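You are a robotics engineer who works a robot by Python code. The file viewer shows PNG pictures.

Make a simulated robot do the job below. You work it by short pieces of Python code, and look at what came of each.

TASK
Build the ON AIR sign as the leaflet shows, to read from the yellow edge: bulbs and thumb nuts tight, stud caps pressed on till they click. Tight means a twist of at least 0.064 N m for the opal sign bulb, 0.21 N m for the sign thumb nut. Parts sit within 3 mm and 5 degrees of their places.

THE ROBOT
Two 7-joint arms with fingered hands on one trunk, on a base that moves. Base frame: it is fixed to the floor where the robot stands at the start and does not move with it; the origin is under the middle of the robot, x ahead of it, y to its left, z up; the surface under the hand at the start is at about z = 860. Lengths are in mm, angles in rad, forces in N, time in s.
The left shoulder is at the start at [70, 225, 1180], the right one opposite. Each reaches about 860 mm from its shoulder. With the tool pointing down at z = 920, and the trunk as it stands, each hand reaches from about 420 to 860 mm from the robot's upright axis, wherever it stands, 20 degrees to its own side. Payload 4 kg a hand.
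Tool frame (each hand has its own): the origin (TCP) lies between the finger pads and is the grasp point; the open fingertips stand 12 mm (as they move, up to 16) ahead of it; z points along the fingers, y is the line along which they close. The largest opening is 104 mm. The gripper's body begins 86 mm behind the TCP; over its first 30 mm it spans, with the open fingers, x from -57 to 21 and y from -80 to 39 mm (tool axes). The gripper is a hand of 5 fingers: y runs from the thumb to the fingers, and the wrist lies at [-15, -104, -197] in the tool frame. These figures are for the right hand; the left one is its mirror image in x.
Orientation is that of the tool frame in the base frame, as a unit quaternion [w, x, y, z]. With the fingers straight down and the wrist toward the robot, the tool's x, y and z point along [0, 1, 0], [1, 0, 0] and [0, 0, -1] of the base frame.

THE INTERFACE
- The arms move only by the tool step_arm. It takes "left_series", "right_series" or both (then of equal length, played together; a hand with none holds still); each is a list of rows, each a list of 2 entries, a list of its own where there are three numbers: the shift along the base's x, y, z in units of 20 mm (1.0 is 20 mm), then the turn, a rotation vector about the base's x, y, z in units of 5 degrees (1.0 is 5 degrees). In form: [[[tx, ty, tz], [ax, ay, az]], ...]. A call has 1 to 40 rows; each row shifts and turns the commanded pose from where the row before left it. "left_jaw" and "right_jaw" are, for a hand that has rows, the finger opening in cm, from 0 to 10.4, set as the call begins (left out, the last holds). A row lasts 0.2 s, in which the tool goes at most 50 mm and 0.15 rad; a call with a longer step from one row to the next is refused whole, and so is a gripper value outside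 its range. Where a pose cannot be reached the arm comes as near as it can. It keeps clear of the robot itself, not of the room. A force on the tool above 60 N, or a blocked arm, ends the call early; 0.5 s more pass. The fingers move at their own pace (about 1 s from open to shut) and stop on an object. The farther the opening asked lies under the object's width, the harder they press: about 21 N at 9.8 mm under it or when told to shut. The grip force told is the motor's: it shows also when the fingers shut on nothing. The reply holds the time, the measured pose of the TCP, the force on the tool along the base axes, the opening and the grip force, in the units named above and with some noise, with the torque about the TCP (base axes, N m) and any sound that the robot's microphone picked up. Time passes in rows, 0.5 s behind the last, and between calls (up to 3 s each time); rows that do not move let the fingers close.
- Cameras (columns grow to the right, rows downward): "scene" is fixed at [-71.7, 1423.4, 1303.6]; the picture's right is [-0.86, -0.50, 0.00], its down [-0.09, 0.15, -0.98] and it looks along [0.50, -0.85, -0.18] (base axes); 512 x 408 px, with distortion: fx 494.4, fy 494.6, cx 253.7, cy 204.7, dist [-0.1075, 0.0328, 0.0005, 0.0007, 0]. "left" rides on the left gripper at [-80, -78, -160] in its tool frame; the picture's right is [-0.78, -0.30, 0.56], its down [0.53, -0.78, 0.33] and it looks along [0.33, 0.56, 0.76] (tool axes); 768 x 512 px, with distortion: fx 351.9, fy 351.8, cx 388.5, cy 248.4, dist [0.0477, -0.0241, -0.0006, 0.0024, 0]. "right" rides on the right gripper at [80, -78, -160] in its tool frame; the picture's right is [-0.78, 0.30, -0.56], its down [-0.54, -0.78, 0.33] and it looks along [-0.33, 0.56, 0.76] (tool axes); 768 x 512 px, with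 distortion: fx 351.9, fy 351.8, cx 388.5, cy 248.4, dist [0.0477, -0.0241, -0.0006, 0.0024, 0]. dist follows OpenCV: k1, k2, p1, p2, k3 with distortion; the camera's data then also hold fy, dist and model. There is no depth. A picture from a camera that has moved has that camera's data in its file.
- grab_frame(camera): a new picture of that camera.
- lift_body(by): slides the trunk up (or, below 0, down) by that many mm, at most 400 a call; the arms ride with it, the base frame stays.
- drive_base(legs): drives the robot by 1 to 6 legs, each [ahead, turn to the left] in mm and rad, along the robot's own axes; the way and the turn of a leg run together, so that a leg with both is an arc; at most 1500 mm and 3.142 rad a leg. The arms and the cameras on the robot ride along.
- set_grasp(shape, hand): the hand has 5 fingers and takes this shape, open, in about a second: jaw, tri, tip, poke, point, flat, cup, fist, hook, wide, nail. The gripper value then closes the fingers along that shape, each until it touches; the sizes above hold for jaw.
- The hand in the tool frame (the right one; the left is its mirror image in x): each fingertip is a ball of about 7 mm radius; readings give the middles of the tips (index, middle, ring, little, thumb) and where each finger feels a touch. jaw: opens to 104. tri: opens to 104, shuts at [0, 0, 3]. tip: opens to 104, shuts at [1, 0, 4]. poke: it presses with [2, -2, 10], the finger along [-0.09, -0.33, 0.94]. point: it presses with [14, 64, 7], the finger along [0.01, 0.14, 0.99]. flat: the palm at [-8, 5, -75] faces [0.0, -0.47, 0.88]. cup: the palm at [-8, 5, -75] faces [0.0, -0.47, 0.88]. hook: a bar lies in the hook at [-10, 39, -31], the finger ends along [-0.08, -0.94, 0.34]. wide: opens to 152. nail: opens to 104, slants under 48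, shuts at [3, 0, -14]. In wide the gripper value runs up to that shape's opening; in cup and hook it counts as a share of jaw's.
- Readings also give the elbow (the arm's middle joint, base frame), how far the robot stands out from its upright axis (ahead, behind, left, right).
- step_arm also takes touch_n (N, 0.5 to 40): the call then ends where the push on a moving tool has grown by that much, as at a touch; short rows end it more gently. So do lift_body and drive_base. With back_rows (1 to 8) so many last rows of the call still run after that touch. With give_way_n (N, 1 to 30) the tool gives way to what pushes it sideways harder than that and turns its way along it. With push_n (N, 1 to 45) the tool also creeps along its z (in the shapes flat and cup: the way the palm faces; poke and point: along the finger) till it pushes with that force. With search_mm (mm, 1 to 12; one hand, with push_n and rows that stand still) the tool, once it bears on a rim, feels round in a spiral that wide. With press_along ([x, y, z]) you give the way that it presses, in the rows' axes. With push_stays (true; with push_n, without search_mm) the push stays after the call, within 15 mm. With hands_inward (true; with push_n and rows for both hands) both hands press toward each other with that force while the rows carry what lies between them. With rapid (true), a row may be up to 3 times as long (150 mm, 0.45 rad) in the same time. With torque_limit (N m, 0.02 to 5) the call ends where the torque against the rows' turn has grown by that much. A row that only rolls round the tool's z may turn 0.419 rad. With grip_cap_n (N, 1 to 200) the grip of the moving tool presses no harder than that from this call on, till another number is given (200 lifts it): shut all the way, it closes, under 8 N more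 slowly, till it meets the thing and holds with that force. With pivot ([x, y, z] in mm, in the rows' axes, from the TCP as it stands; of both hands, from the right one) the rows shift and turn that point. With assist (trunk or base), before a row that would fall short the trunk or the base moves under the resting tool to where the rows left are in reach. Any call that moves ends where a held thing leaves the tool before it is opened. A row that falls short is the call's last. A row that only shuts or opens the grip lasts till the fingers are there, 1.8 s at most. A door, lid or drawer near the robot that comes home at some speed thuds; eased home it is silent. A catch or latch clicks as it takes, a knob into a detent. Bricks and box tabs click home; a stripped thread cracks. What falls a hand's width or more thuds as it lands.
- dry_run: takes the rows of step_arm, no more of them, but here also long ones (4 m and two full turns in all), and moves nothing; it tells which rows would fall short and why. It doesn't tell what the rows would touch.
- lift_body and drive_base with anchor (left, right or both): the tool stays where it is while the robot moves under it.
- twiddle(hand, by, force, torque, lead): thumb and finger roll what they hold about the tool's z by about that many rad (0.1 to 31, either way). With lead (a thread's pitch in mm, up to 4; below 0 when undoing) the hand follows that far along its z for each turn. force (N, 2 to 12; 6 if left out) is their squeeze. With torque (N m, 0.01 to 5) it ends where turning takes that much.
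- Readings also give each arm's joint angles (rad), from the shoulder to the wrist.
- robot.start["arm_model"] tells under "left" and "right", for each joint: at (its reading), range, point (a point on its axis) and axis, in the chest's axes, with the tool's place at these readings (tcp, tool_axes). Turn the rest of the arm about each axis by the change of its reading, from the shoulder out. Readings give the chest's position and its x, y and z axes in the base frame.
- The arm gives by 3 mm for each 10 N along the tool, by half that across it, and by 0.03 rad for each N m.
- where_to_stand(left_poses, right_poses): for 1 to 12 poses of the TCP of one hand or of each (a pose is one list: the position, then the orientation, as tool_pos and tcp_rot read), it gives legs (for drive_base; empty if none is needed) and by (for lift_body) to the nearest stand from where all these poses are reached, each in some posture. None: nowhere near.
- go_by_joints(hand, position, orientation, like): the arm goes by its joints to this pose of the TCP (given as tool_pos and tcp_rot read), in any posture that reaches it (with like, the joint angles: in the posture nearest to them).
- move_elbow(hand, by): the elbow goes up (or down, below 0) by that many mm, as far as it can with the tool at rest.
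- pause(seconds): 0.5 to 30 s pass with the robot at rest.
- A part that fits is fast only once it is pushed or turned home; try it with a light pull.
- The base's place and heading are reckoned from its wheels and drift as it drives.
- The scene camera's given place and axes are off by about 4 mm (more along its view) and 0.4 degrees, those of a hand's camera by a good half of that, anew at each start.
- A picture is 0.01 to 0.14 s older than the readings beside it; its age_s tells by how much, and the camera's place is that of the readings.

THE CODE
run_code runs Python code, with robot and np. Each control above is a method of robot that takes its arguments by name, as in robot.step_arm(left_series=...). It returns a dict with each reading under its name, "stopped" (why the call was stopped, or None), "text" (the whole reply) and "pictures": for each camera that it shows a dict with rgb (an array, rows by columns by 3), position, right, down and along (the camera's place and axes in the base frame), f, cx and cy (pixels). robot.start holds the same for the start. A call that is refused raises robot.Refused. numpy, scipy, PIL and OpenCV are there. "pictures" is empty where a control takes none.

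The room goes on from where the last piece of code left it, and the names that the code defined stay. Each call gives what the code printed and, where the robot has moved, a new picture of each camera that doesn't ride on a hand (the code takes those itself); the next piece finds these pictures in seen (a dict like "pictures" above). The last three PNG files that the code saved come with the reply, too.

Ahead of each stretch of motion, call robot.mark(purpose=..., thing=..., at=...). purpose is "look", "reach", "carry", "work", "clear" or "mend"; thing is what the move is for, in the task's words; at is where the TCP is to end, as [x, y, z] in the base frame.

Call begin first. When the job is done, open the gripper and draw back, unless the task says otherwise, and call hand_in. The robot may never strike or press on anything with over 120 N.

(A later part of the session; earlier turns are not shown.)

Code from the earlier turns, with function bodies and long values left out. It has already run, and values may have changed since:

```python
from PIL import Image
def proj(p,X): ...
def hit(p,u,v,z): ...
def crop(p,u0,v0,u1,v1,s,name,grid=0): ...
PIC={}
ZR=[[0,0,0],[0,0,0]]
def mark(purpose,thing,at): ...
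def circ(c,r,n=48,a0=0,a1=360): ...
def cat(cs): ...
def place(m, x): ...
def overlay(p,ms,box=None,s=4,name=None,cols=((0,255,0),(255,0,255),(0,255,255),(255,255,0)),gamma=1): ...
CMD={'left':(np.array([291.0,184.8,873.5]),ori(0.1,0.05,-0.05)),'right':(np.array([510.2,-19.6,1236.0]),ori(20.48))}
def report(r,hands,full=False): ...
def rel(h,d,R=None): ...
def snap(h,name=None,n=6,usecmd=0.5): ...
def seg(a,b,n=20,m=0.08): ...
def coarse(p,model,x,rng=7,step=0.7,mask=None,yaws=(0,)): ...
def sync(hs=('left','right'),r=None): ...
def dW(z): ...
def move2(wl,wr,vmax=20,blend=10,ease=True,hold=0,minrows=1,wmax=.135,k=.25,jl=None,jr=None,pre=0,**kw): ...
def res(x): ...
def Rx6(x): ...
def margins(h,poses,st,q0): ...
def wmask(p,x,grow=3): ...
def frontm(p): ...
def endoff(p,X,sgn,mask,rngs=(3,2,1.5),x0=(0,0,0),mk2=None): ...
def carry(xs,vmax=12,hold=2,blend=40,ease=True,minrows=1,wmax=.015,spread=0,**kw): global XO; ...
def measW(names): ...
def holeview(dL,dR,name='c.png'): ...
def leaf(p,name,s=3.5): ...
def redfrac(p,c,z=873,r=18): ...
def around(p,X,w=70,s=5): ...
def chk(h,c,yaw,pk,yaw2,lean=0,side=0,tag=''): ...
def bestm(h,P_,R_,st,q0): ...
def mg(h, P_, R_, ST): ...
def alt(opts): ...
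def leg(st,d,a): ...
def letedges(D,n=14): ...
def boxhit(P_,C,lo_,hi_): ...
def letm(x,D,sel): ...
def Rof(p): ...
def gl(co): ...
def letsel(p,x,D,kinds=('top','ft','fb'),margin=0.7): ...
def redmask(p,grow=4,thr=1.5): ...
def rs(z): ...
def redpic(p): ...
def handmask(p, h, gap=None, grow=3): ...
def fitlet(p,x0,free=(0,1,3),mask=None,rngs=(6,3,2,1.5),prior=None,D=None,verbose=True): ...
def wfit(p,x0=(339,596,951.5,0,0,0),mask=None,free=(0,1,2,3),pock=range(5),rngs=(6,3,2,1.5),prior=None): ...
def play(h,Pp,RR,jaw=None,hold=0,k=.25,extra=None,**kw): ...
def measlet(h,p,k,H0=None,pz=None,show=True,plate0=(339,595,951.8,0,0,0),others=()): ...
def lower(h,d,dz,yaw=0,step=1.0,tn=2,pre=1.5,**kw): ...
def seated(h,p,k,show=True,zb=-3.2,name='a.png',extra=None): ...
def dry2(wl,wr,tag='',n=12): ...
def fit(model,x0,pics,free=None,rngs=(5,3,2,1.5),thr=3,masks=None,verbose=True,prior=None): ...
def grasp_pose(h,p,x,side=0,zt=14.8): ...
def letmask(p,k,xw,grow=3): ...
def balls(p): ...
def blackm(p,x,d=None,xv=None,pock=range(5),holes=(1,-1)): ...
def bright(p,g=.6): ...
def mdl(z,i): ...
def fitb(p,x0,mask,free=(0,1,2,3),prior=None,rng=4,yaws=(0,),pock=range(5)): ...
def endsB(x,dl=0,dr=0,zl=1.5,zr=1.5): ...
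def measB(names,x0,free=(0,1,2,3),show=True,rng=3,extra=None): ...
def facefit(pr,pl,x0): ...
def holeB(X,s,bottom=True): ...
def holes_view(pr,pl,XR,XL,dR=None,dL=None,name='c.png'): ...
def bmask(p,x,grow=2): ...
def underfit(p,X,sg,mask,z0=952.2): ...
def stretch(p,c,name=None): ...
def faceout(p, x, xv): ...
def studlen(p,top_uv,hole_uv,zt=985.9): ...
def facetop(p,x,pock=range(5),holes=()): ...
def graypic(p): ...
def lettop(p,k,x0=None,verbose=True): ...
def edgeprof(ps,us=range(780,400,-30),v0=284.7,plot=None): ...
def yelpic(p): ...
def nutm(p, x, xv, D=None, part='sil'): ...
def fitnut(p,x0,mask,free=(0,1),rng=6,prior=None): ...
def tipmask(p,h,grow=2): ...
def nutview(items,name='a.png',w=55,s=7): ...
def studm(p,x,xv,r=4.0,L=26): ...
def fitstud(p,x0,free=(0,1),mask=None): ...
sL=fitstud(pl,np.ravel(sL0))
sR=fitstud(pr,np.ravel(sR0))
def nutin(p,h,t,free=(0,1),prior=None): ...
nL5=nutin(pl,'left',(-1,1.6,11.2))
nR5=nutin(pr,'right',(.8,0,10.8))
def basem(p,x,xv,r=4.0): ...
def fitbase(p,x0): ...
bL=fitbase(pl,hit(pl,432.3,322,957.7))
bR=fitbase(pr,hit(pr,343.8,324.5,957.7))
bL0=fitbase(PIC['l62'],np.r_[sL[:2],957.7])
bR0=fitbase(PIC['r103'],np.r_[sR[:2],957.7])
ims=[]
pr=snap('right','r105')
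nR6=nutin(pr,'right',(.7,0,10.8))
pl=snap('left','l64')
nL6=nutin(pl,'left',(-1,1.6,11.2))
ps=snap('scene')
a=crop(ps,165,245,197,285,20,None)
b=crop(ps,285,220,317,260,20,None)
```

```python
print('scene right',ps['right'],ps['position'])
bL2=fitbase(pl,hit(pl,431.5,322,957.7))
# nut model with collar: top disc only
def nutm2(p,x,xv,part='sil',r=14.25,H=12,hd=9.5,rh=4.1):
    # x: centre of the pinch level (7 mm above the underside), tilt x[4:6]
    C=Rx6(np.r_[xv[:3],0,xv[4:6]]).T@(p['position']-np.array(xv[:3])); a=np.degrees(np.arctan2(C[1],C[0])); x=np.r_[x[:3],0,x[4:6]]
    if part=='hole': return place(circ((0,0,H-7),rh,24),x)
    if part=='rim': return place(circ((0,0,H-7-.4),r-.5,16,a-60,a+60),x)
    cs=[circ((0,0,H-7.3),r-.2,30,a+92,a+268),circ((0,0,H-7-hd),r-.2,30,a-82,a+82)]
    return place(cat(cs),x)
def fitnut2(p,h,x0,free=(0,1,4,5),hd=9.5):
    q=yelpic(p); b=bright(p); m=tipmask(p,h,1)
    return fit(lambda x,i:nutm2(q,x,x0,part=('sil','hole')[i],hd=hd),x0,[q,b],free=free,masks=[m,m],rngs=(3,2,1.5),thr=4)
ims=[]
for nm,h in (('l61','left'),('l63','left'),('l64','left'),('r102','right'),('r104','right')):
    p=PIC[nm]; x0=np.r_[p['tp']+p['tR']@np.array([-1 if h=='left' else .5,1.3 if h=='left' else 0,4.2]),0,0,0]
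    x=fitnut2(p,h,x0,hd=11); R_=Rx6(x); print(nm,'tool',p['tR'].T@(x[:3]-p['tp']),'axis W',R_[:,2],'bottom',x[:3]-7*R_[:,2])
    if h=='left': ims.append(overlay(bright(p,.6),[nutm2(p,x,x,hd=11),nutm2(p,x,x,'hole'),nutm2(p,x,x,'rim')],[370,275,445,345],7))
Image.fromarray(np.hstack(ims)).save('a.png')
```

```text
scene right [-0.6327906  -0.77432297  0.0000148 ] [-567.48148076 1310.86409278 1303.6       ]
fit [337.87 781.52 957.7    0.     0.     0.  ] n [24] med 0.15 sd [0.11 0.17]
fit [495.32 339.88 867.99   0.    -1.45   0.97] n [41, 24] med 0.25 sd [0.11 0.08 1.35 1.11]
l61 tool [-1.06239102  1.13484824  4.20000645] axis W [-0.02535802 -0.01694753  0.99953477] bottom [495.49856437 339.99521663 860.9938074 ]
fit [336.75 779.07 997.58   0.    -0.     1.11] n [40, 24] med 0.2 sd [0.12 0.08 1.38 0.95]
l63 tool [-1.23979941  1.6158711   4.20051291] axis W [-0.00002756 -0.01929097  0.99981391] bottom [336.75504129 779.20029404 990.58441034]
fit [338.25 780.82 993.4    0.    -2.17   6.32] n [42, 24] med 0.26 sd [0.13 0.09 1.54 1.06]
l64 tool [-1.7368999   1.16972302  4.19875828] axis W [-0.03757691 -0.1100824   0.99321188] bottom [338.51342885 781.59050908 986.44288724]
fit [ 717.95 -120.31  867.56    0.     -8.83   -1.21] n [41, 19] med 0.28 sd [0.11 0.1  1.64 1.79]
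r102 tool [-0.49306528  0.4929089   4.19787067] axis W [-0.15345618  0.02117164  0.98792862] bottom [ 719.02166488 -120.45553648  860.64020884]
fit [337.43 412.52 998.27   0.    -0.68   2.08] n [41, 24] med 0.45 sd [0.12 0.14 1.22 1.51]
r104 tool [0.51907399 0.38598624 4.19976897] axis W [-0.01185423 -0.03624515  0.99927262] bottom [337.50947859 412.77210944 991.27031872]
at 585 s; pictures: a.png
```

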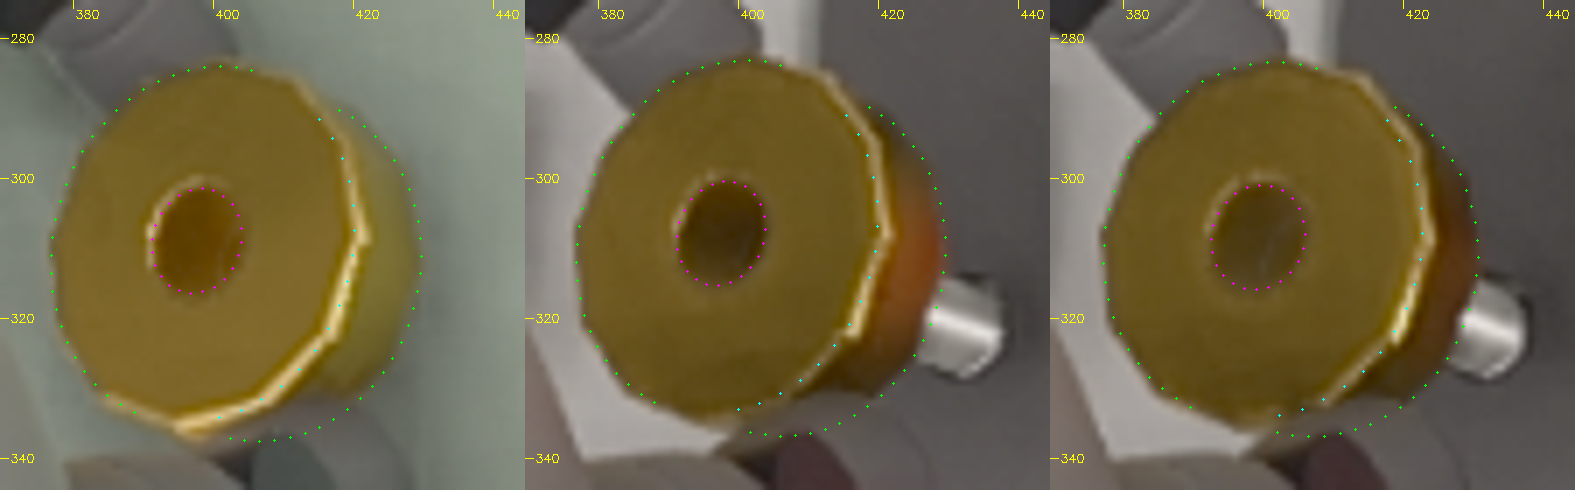

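```python
r=lower('left',(-0.4,0.9),22,step=1.2,tn=3,pre=0.3)
pl=snap('left','l65'); print(pl['tp'])
p=pl; x0=np.r_[p['tp']+p['tR']@np.array([-1,1.3,4.2]),0,0,0]; x=fitnut2(p,'left',x0,hd=11); print(p['tR'].T@(x[:3]-p['tp']),Rx6(x)[:,2])
overlay(bright(p,.6),[nutm2(p,x,x,hd=11),nutm2(p,x,x,'hole'),nutm2(p,x,x,'rim')],[345,260,465,360],9,'a.png');
ps=snap('scene'); a=crop(ps,165,245,197,285,20,None); b=crop(ps,285,220,317,260,20,None); Image.fromarray(np.hstack([a,b])).save('c.png')
```

```text
(far from the command: [0.9 1.3 3.9] [ 0.1  -0.09  0.06] )
   left_touch: [[-1.6, 16.3, 3.6], -, -, -, [-1.0, -13.7, 3.5]]
   right_touch: [[0.5, 14.0, 3.7], -, -, -, [0.8, -14.8, 3.2]]
left W [335.3 783.8 979.8] [25.07  0.24  0.11] cmd [335.9 783.9 978.6] [25.07  0.24  0.11] F [ 0.4  1.6 -1. ] T [-0.012 -0.026  0.03 ] gap 23.2 grip 5.1 elbow [ -75.  758. 1149.] t 589.7
[335.31337956 783.82925651 979.77852012]
fit [337.45 782.81 975.58   0.    -2.28   1.12] n [41, 17] med 0.28 sd [0.12 0.09 2.13 1.54]
[-1.83362136  1.48526729  4.19916644] [-0.03969862 -0.01949172  0.99902157]
at 590 s; pictures: scene, a.png, c.png
```

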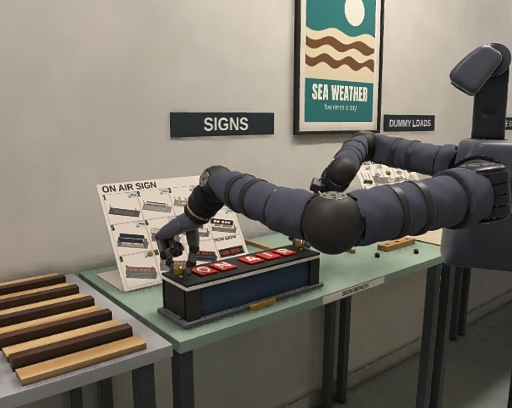

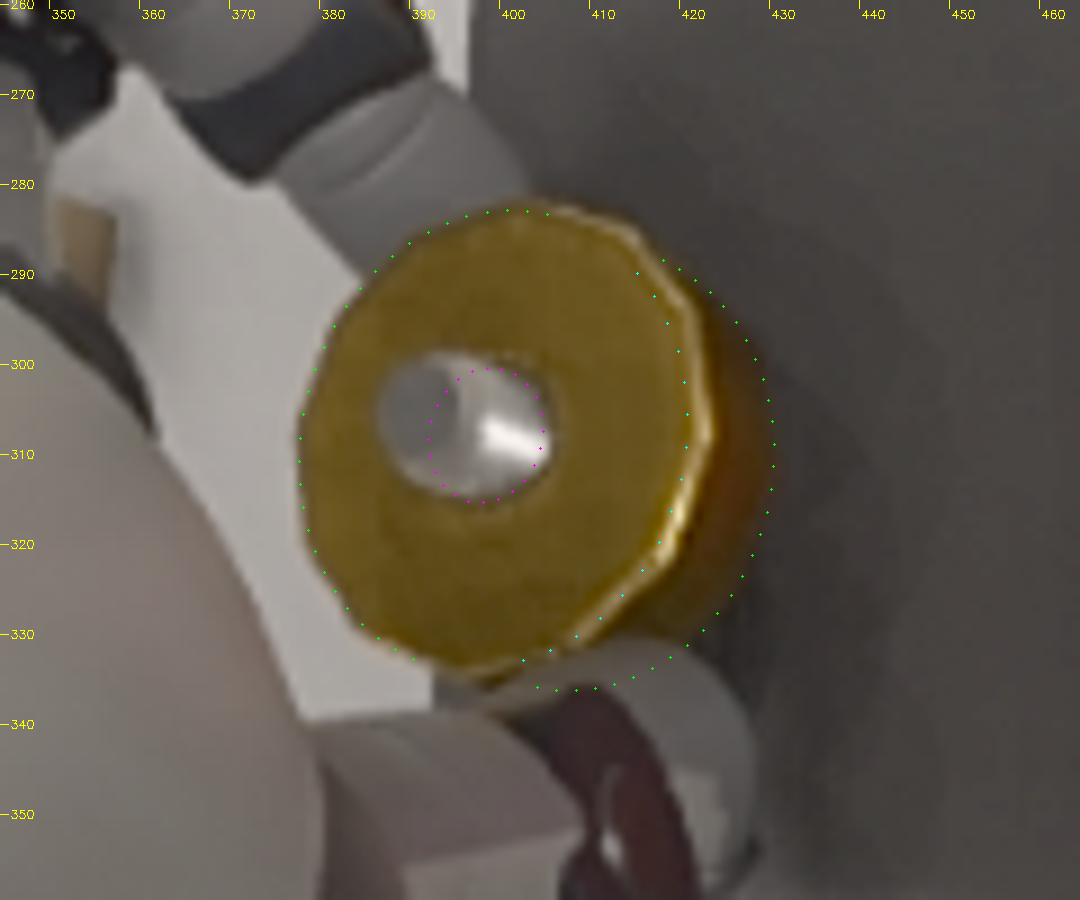

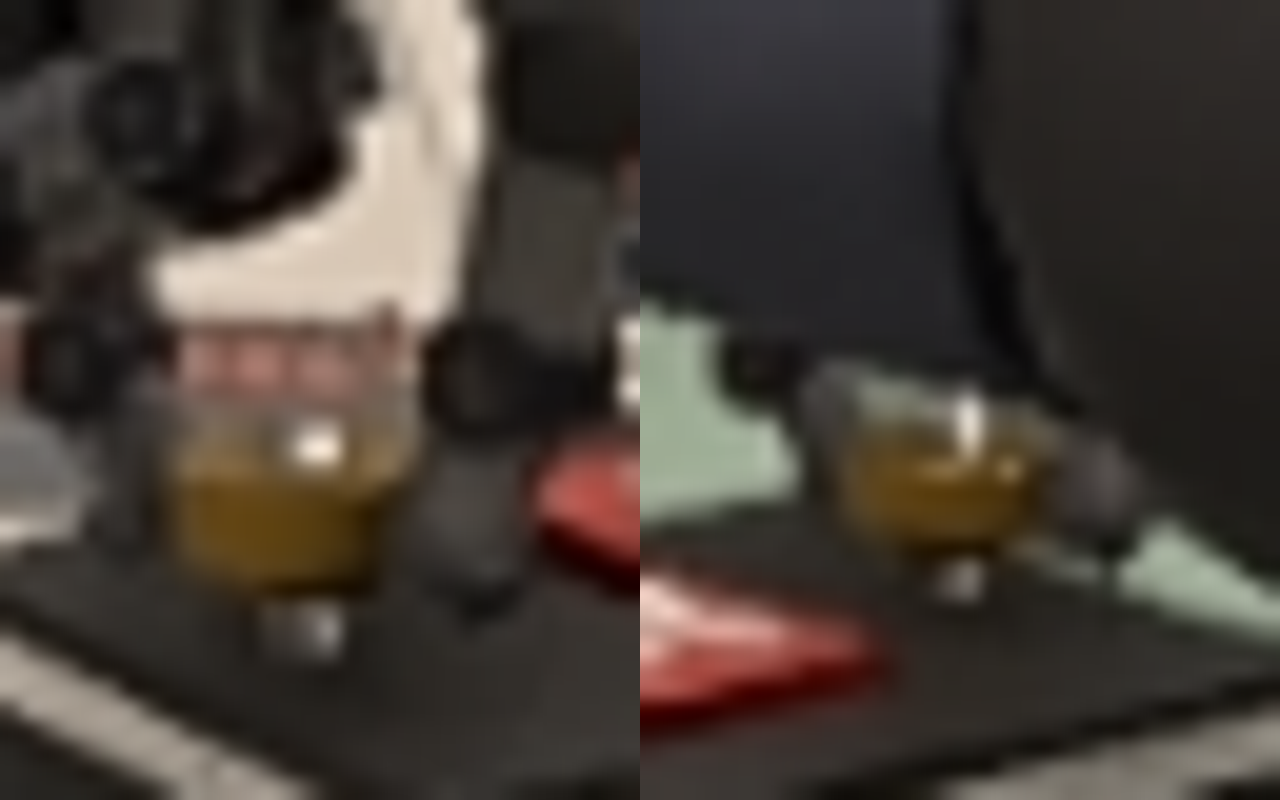

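```python
mark('work','sign thumb nuts',CMD['left'][0]+[0,0,-3])
r=robot.step_arm(left_series=[ZR]*6,right_series=[ZR]*6,push_n=2.5); report(r,['left','right']); sync(r=r)
pl=snap('left','l66'); pr=snap('right','r106'); print(pl['tp'],pr['tp'])
a=crop(bright(pl,.7),350,265,450,355,8,None,10); b=crop(bright(pr,.7),330,265,430,355,8,None,10); Image.fromarray(np.hstack([a,b])).save('a.png')
ps=snap('scene'); a=crop(ps,165,245,197,285,20,None); b=crop(ps,285,220,317,260,20,None); Image.fromarray(np.hstack([a,b])).save('c.png')
```

```text
left_touch: [[-1.3, 15.6, 3.9], -, -, -, [-1.3, -14.1, 2.8]]
   right_touch: [[1.6, 14.3, 4.5], -, -, -, [0.4, -15.3, 2.1]]
left W [334.4 782.8 975.6] [25.11  0.32  0.2 ] cmd [335.9 783.9 978.6] [25.07  0.24  0.11] F [1.8 1.4 2.8] T [ 0.011 -0.028  0.   ] gap 23.8 grip 10.2 elbow [ -73.  755. 1148.] t 591.4
right W [340.  411.7 974.9] [15.    0.17  0.17] cmd [338.5 411.4 976.2] [15.03  0.02  0.06] F [ 0.9 -1.8  2.2] T [ 0.009  0.004 -0.01 ] gap 25.5 grip 10.3 elbow [ 388.   98. 1218.] t 591.4
[334.38267729 782.75859665 975.6233906 ] [339.97370774 411.69410479 974.89148484]
at 591 s; pictures: scene, a.png, c.png
```

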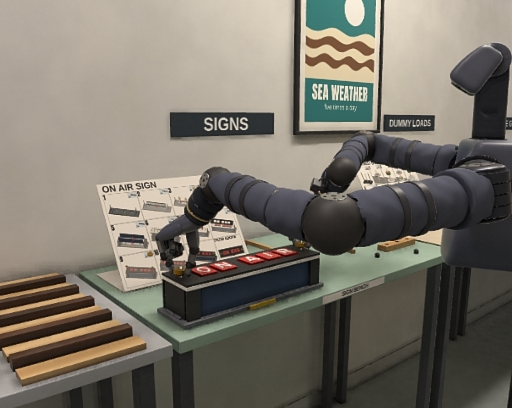

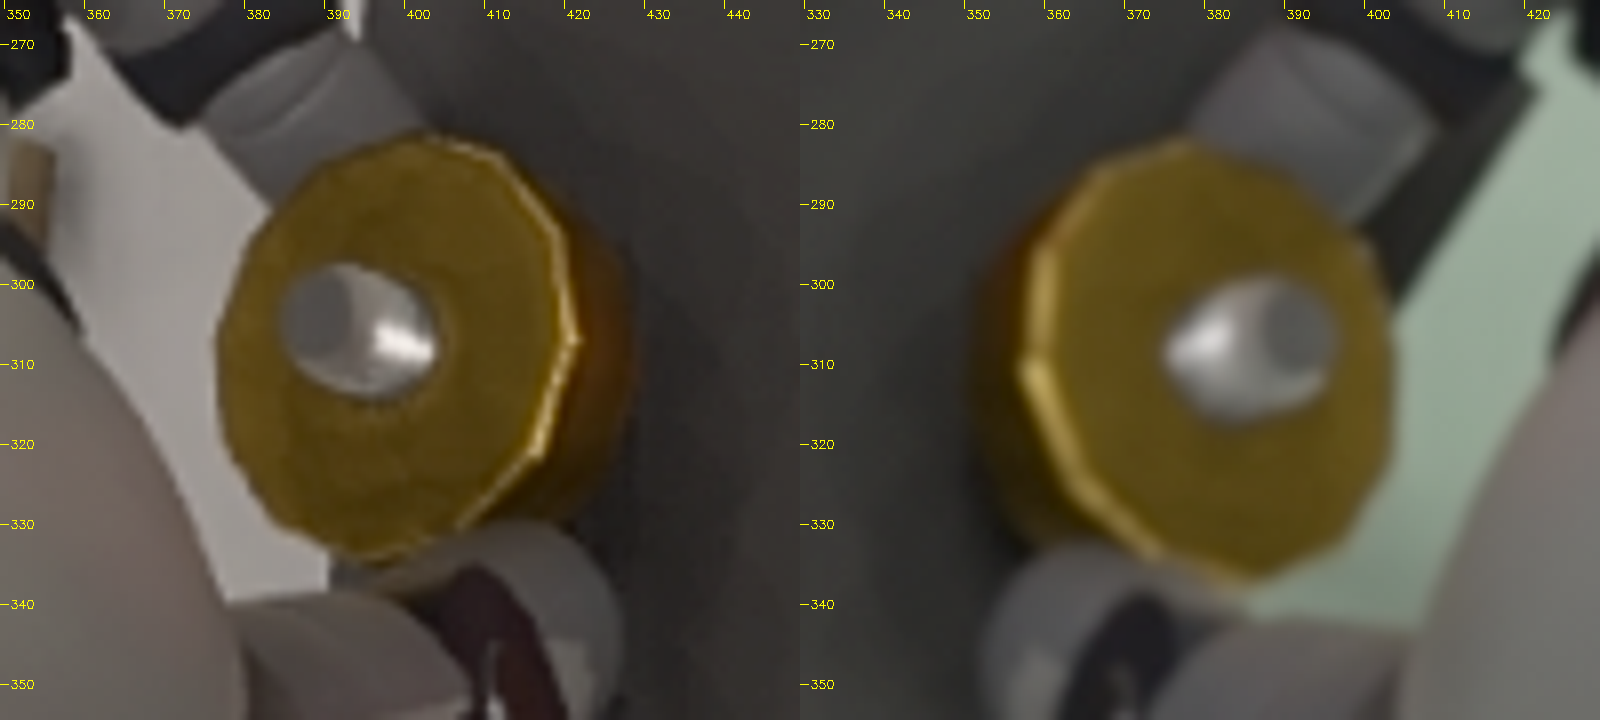

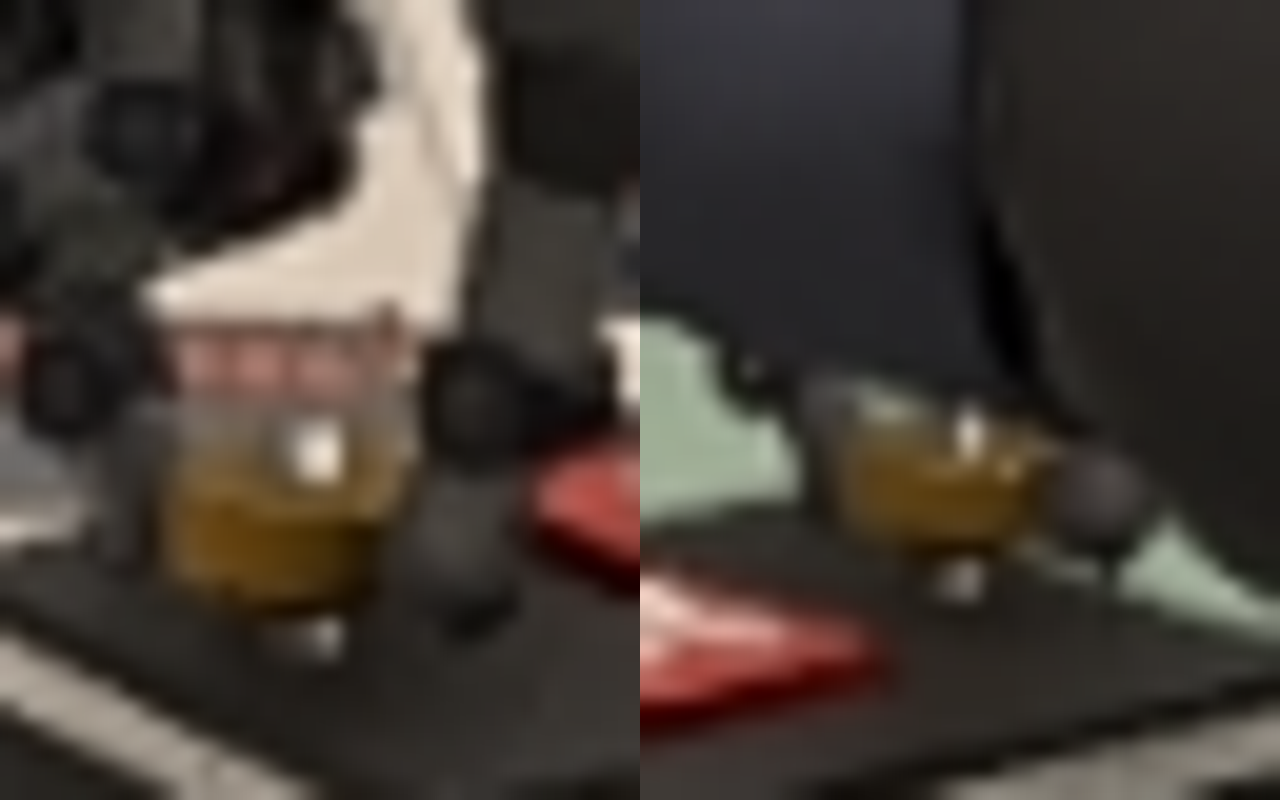

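```python
def protr(p,h,guess=8,t=None,show=None):
    t=np.array([-1.5 if h=='left' else .7,1.3 if h=='left' else .2,4.2]) if t is None else np.array(t)
    x0=np.r_[p['tp']+p['tR']@t,0,0,0]; q=yelpic(p); m=tipmask(p,h,1)
    s_,x0,f_=coarse(q,lambda x:nutm2(q,x,x0,hd=10),x0,rng=5,step=1,mask=m)
    x=fit(lambda x,i:nutm2(q,x,x0,hd=10),x0,[q],free=(0,1),masks=[m],rngs=(3,2,1.5),thr=4,verbose=False)
    C=p['position']-x[:3]; a=np.degrees(np.arctan2(C[1],C[0]))
    def sm(y): return place(circ((0,0,0),3.4,14,a+115,a+245),np.r_[y[:3],0,0,0])
    best=None
    for g in (guess-2,guess,guess+2):
        y0=np.r_[x[:2],x[2]+5+g,0,0,0]
        y=fit(lambda y,i:sm(y),y0,[q],free=(2,),rngs=(3,2,1.5),thr=4,verbose=False); best=(best or [])+[y]
    zs=[y[2]-x[2]-5 for y in best]; y=best[int(np.argsort(zs)[1])]
    print(h,'nut in tool',np.round(p['tR'].T@(x[:3]-p['tp']),2),'stud stands out',np.round(zs,2),'tp',np.round(p['tp'],1))
    u,v=proj(p,x[:3])[0].astype(int)
    return overlay(bright(p,.6),[nutm2(p,x,x,hd=10),sm(y)],[u-48,v-48,u+48,v+48],8)
Image.fromarray(np.hstack([protr(pl,'left'),protr(pr,'right')])).save('b.png')
mark('work','sign thumb nut',CMD['right'][0]+[0,0,-2.5])
r=robot.twiddle(hand='right',by=12.5,lead=1.25,torque=0.27,force=6); report(r,['right']); sync(('right',),r=r)
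pr=snap('right','r107'); Image.fromarray(protr(pr,'right',11)).save('a.png')
ps=snap('scene'); a=crop(ps,165,245,197,285,20,None); b=crop(ps,285,220,317,260,20,None); Image.fromarray(np.hstack([a,b])).save('c.png')
```

```text
left nut in tool [-1.8   1.66  4.2 ] stud stands out [7.81 7.81 7.81] tp [334.4 782.8 975.6]
right nut in tool [0.76 0.04 4.2 ] stud stands out [8.18 8.17 8.17] tp [340.  411.7 974.9]
   left_touch: [[-0.9, 14.9, 4.1], -, -, -, [-0.4, -14.4, 2.7]]
   fingers rolled: 12.514
   strokes: 19
right W [339.8 411.7 972.5] [15.05 -0.02  0.06] cmd [339.8 411.  975.2] [15.    0.17  0.17] F [-0.2 -0.1  0.9] T [-0.019 -0.007  0.02 ] gap 31.7 grip 0.0 elbow [ 387.   99. 1216.] t 629.3
right nut in tool [-0.01 -0.04  4.2 ] stud stands out [11.74 11.74 11.74] tp [339.8 411.7 972.5]
at 629 s; pictures: scene, b.png, a.png, c.png
```

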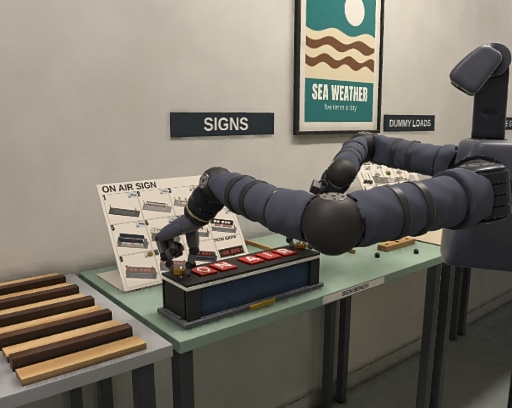

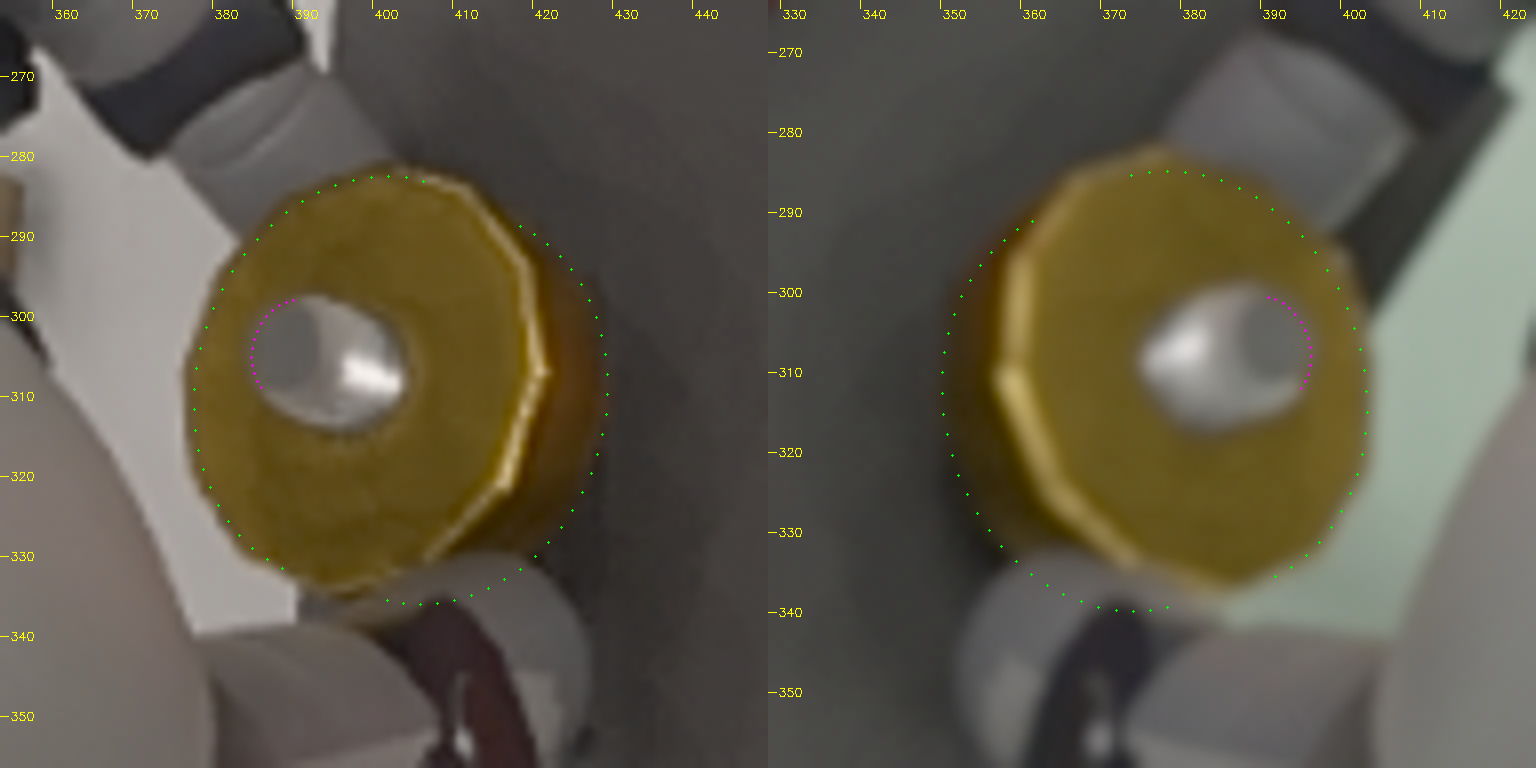

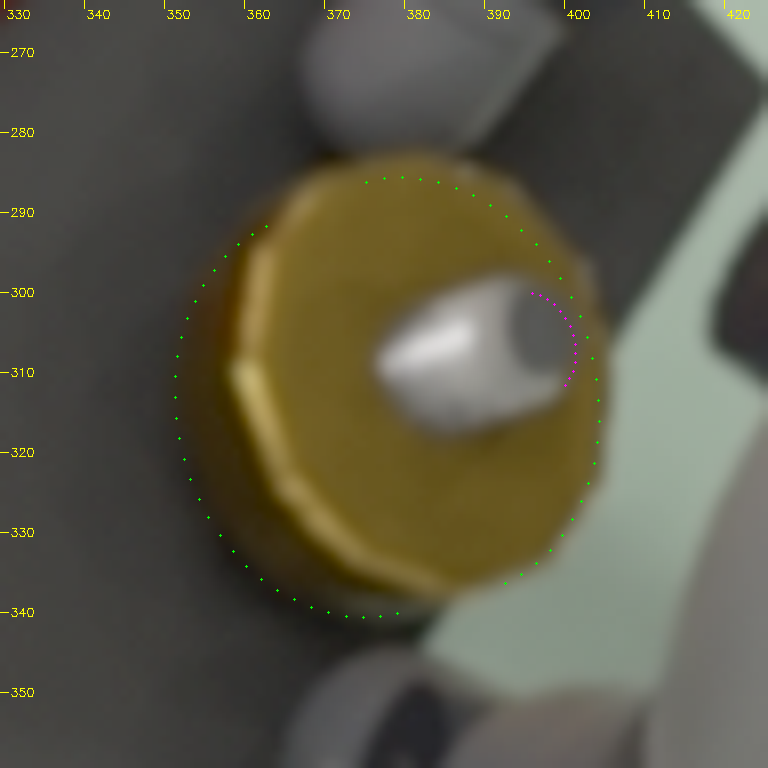

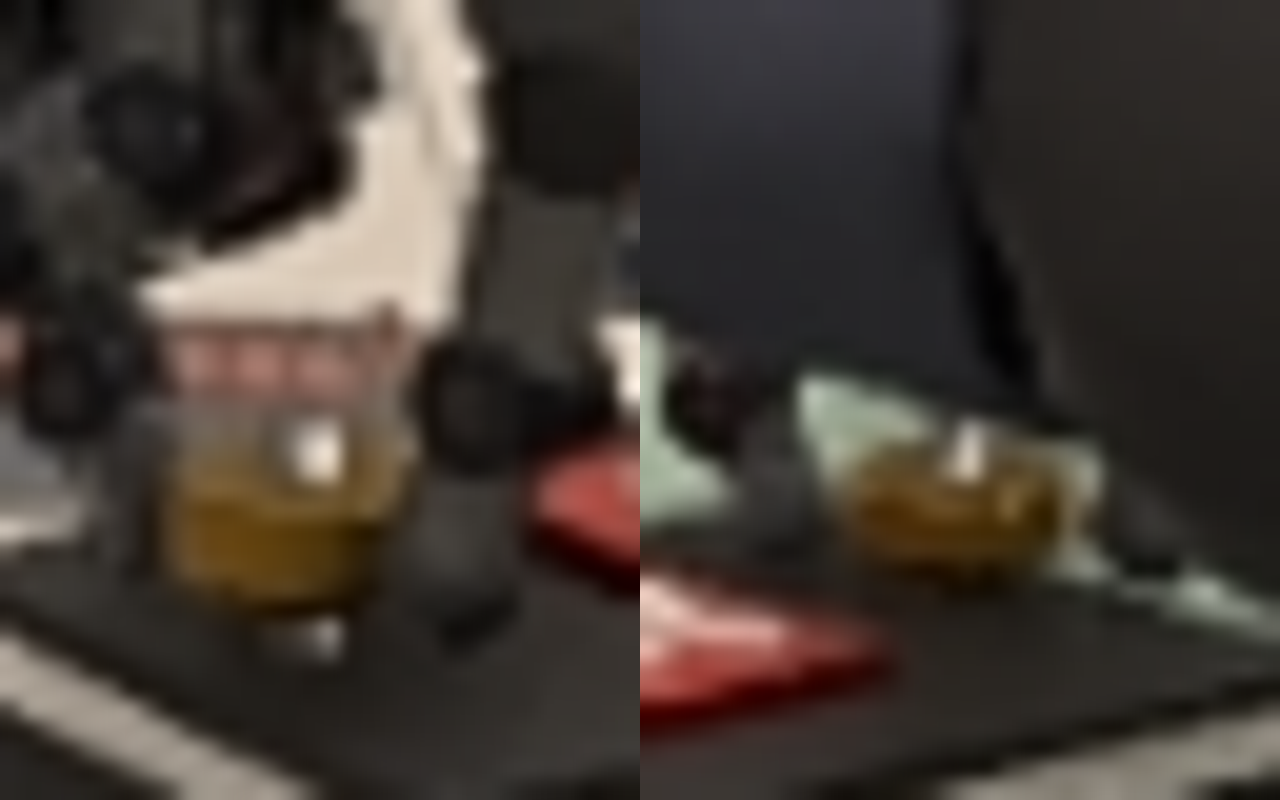

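```python
mark('work','sign thumb nut',CMD['right'][0]+[0,0,-2])
r=robot.twiddle(hand='right',by=19,lead=0.9,torque=0.27,force=6); report(r,['right']); sync(('right',),r=r)
pr=snap('right','r108'); Image.fromarray(protr(pr,'right',14)).save('a.png')
ps=snap('scene'); a=crop(ps,165,245,197,285,20,None); b=crop(ps,285,220,317,260,20,None); Image.fromarray(np.hstack([a,b])).save('c.png')
```

```text
left_touch: [[-1.0, 13.4, 4.1], -, -, -, [3.8, -11.3, 2.4]]
   right_touch: [[13.8, 23.5, 11.4], -, -, -, -]
   fingers rolled: 18.954
   strokes: 30
right W [337.7 413.4 970.9] [15.05 -0.08  0.08] cmd [339.4 412.  971.9] [15.05 -0.02  0.06] F [ 0.  -0.4  2. ] T [-0.074  0.026  0.02 ] gap 26.5 grip 0.1 elbow [ 387.   99. 1216.] t 690.8
right nut in tool [-0.62  0.44  4.2 ] stud stands out [12.22 12.22 16.11] tp [339.2 413.  970.2]
at 691 s; pictures: scene, a.png, c.png
```

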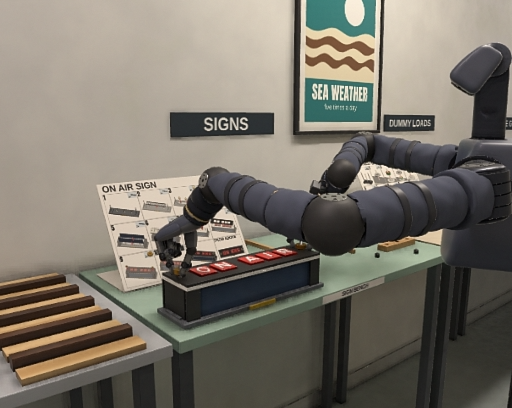

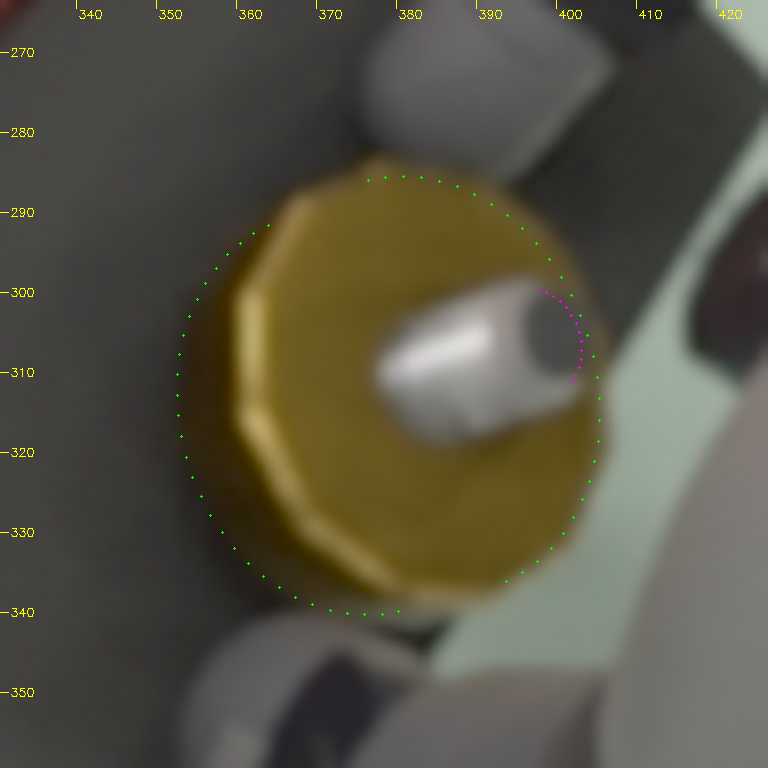

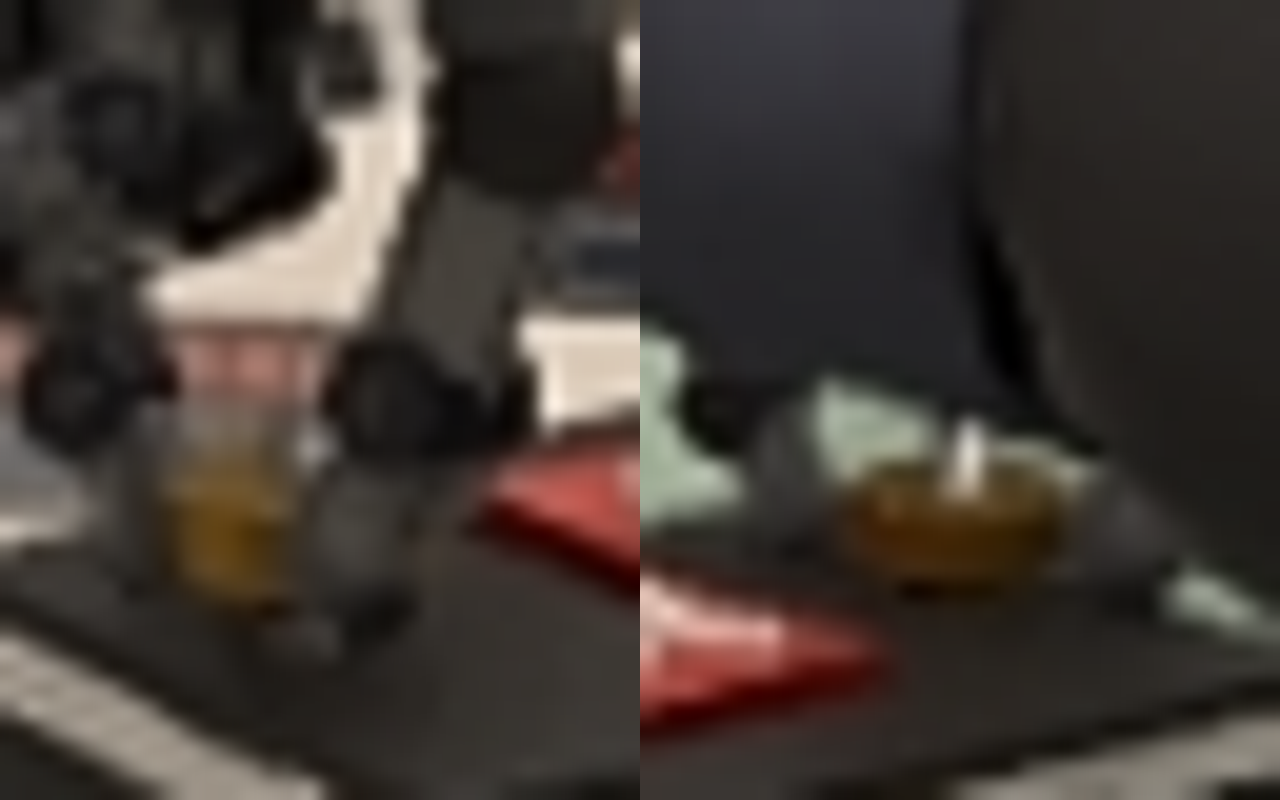

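```python
print(r['text'])
pl=snap('left','l67')
a=crop(bright(pl,.6),340,250,460,380,6,None,10); b=crop(bright(pr,.6),320,250,440,380,6,None,10); Image.fromarray(np.hstack([a,b])).save('a.png')
```

```text
clock: 690.8
left_tool_pos: [589.5, 616.7, 975.9]
left_tcp_rot: [0.001, 0.677, 0.736, 0.005]
left_contact_force: [2.7, 9.2, 3.0]
left_mean force: [2.27, 2.59, 2.23]
left_ft_torque: [0.22, 0.2, 0.01]
left_finger_gap: 15.3
left_gripper_force: 10.2
left_shape: tip
left_fingertips: [[0.2, 14.9, 3.7], [8.0, -2.2, -58.3], [26.6, -4.0, -65.0], [36.9, -5.7, -71.1], [4.5, -13.0, 2.0]]
left_touch: [[-1.0, 13.4, 4.1], -, -, -, [3.8, -11.3, 2.4]]
left_joint angles: [1.433, 0.913, -1.365, 1.492, 1.133, -1.1, 0.579]
left_elbow: [193.4, 733.8, 1144.7]
right_tool_pos: [461.7, 263.7, 970.8]
right_tcp_rot: [0.0, 0.739, 0.674, 0.0]
right_contact_force: [-0.1, -0.4, 2.0]
right_mean force: [-0.38, -0.27, 0.2]
right_ft_torque: [-0.06, 0.05, 0.02]
right_finger_gap: 26.5
right_gripper_force: 0.1
right_shape: tip
right_fingertips: [[9.3, 22.2, 4.5], [-9.0, -3.2, -49.3], [-26.0, -6.9, -57.9], [-36.9, -6.7, -63.9], [-10.3, -22.7, 4.1]]
right_touch: [[13.8, 23.5, 11.4], -, -, -, -]
right_joint angles: [1.719, 0.367, -1.737, 2.019, -2.107, 1.616, -1.236]
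right_elbow: [398.3, -45.8, 1215.7]
trunk travel left (down, up): [-667.0, 273.0]
robot x, y, heading: [-26.3, 223.0, 0.138]
stands out: [705.0, 270.0, 547.0, 385.0]
chest position: [-23.7, 224.7, 1171.1]
chest axes: [[0.9905, 0.1372, 0.0], [-0.1372, 0.9905, -0.0013], [-0.0002, 0.0013, 1.0]]
fingers rolled: 18.954
strokes: 30
at 691 s; pictures: a.png
```

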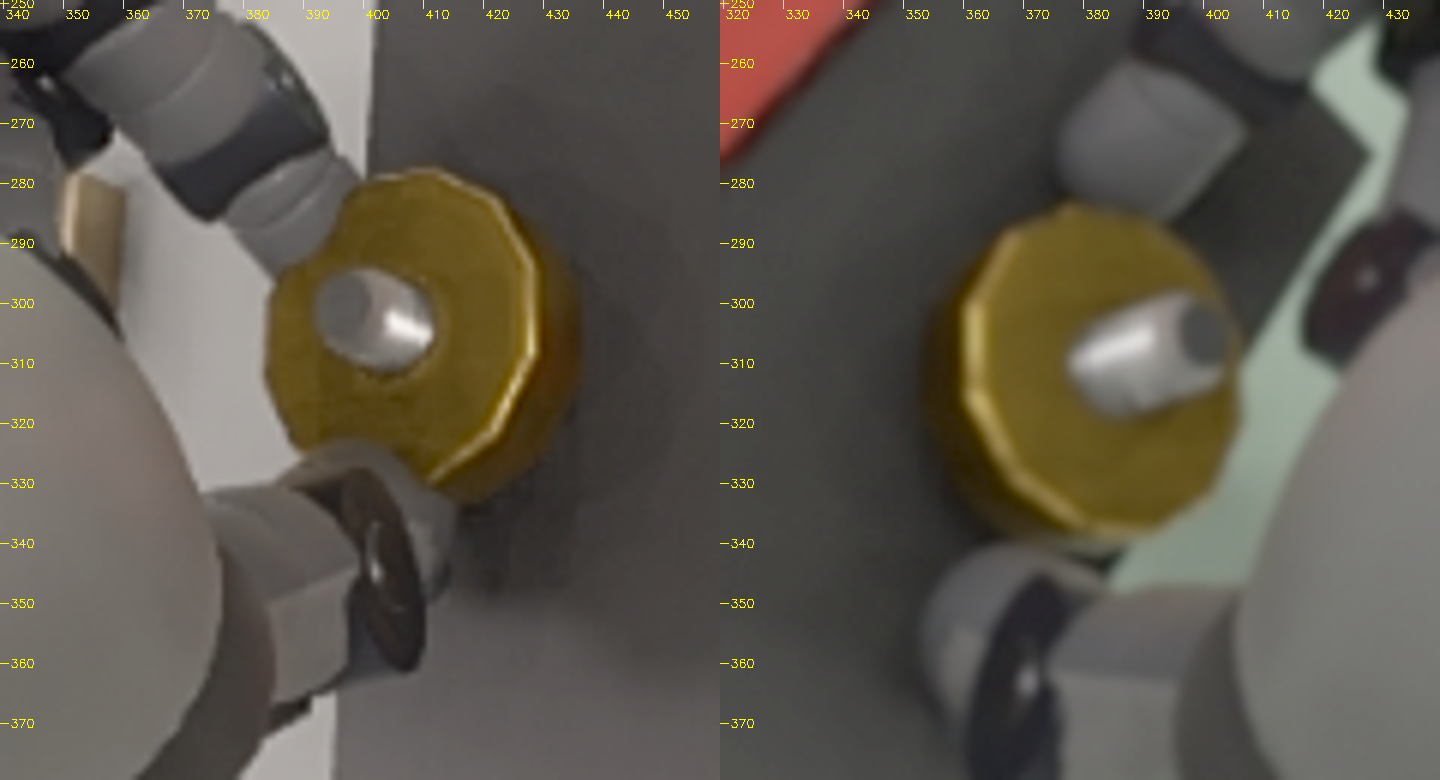

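```python
mark('mend','sign thumb nut',CMD['left'][0])
r=move2([rel('left',(0.5,-1.3,0.3))],[rel('right',(0,0,1.6))],jl=34,jr=34,hold=2,pre=1)
pl=snap('left','l68'); pr=snap('right','r109')
Image.fromarray(np.hstack([protr(pl,'left',8),protr(pr,'right',12)])).save('a.png'); print(pl['tips'],pr['tips'])
ps=snap('scene'); a=crop(ps,165,245,197,285,20,None); b=crop(ps,285,220,317,260,20,None); Image.fromarray(np.hstack([a,b])).save('c.png')
```

```text
left W [335.2 780.2 973.8] [25.14  0.32  0.27] cmd [335.  781.3 974.2] [25.12  0.32  0.22] F [-0.2 -0.1 -0.3] T [ 0.009  0.004 -0.01 ] gap 33.4 grip 0.0 elbow [ -76.  757. 1144.] t 695.0
right W [338.3 410.2 970.4] [15.    0.05  0.05] cmd [338.5 411.7 971.6] [15.    0.02  0.03] F [-0.4  0.1  0.7] T [ 0.03   0.033 -0.01 ] gap 33.9 grip 0.1 elbow [ 387.   99. 1216.] t 695.0
left nut in tool [0.45 2.58 4.22] stud stands out [8.38 8.38 8.38] tp [335.2 780.2 973.8]
right nut in tool [0.33 0.09 4.2 ] stud stands out [12.58 12.58 12.58] tp [338.3 410.2 970.4]
[[0.3, 25.5, 3.9], [9.3, -3.4, -47.1], [25.1, -7.9, -55.5], [35.6, -8.1, -61.7], [0.0, -25.2, 2.7]] [[0.2, 23.9, 4.3], [-9.2, -3.9, -46.9], [-24.9, -5.9, -54.9], [-36.2, -8.0, -60.9], [0.2, -25.0, 3.3]]
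at 695 s; pictures: scene, a.png, c.png
```

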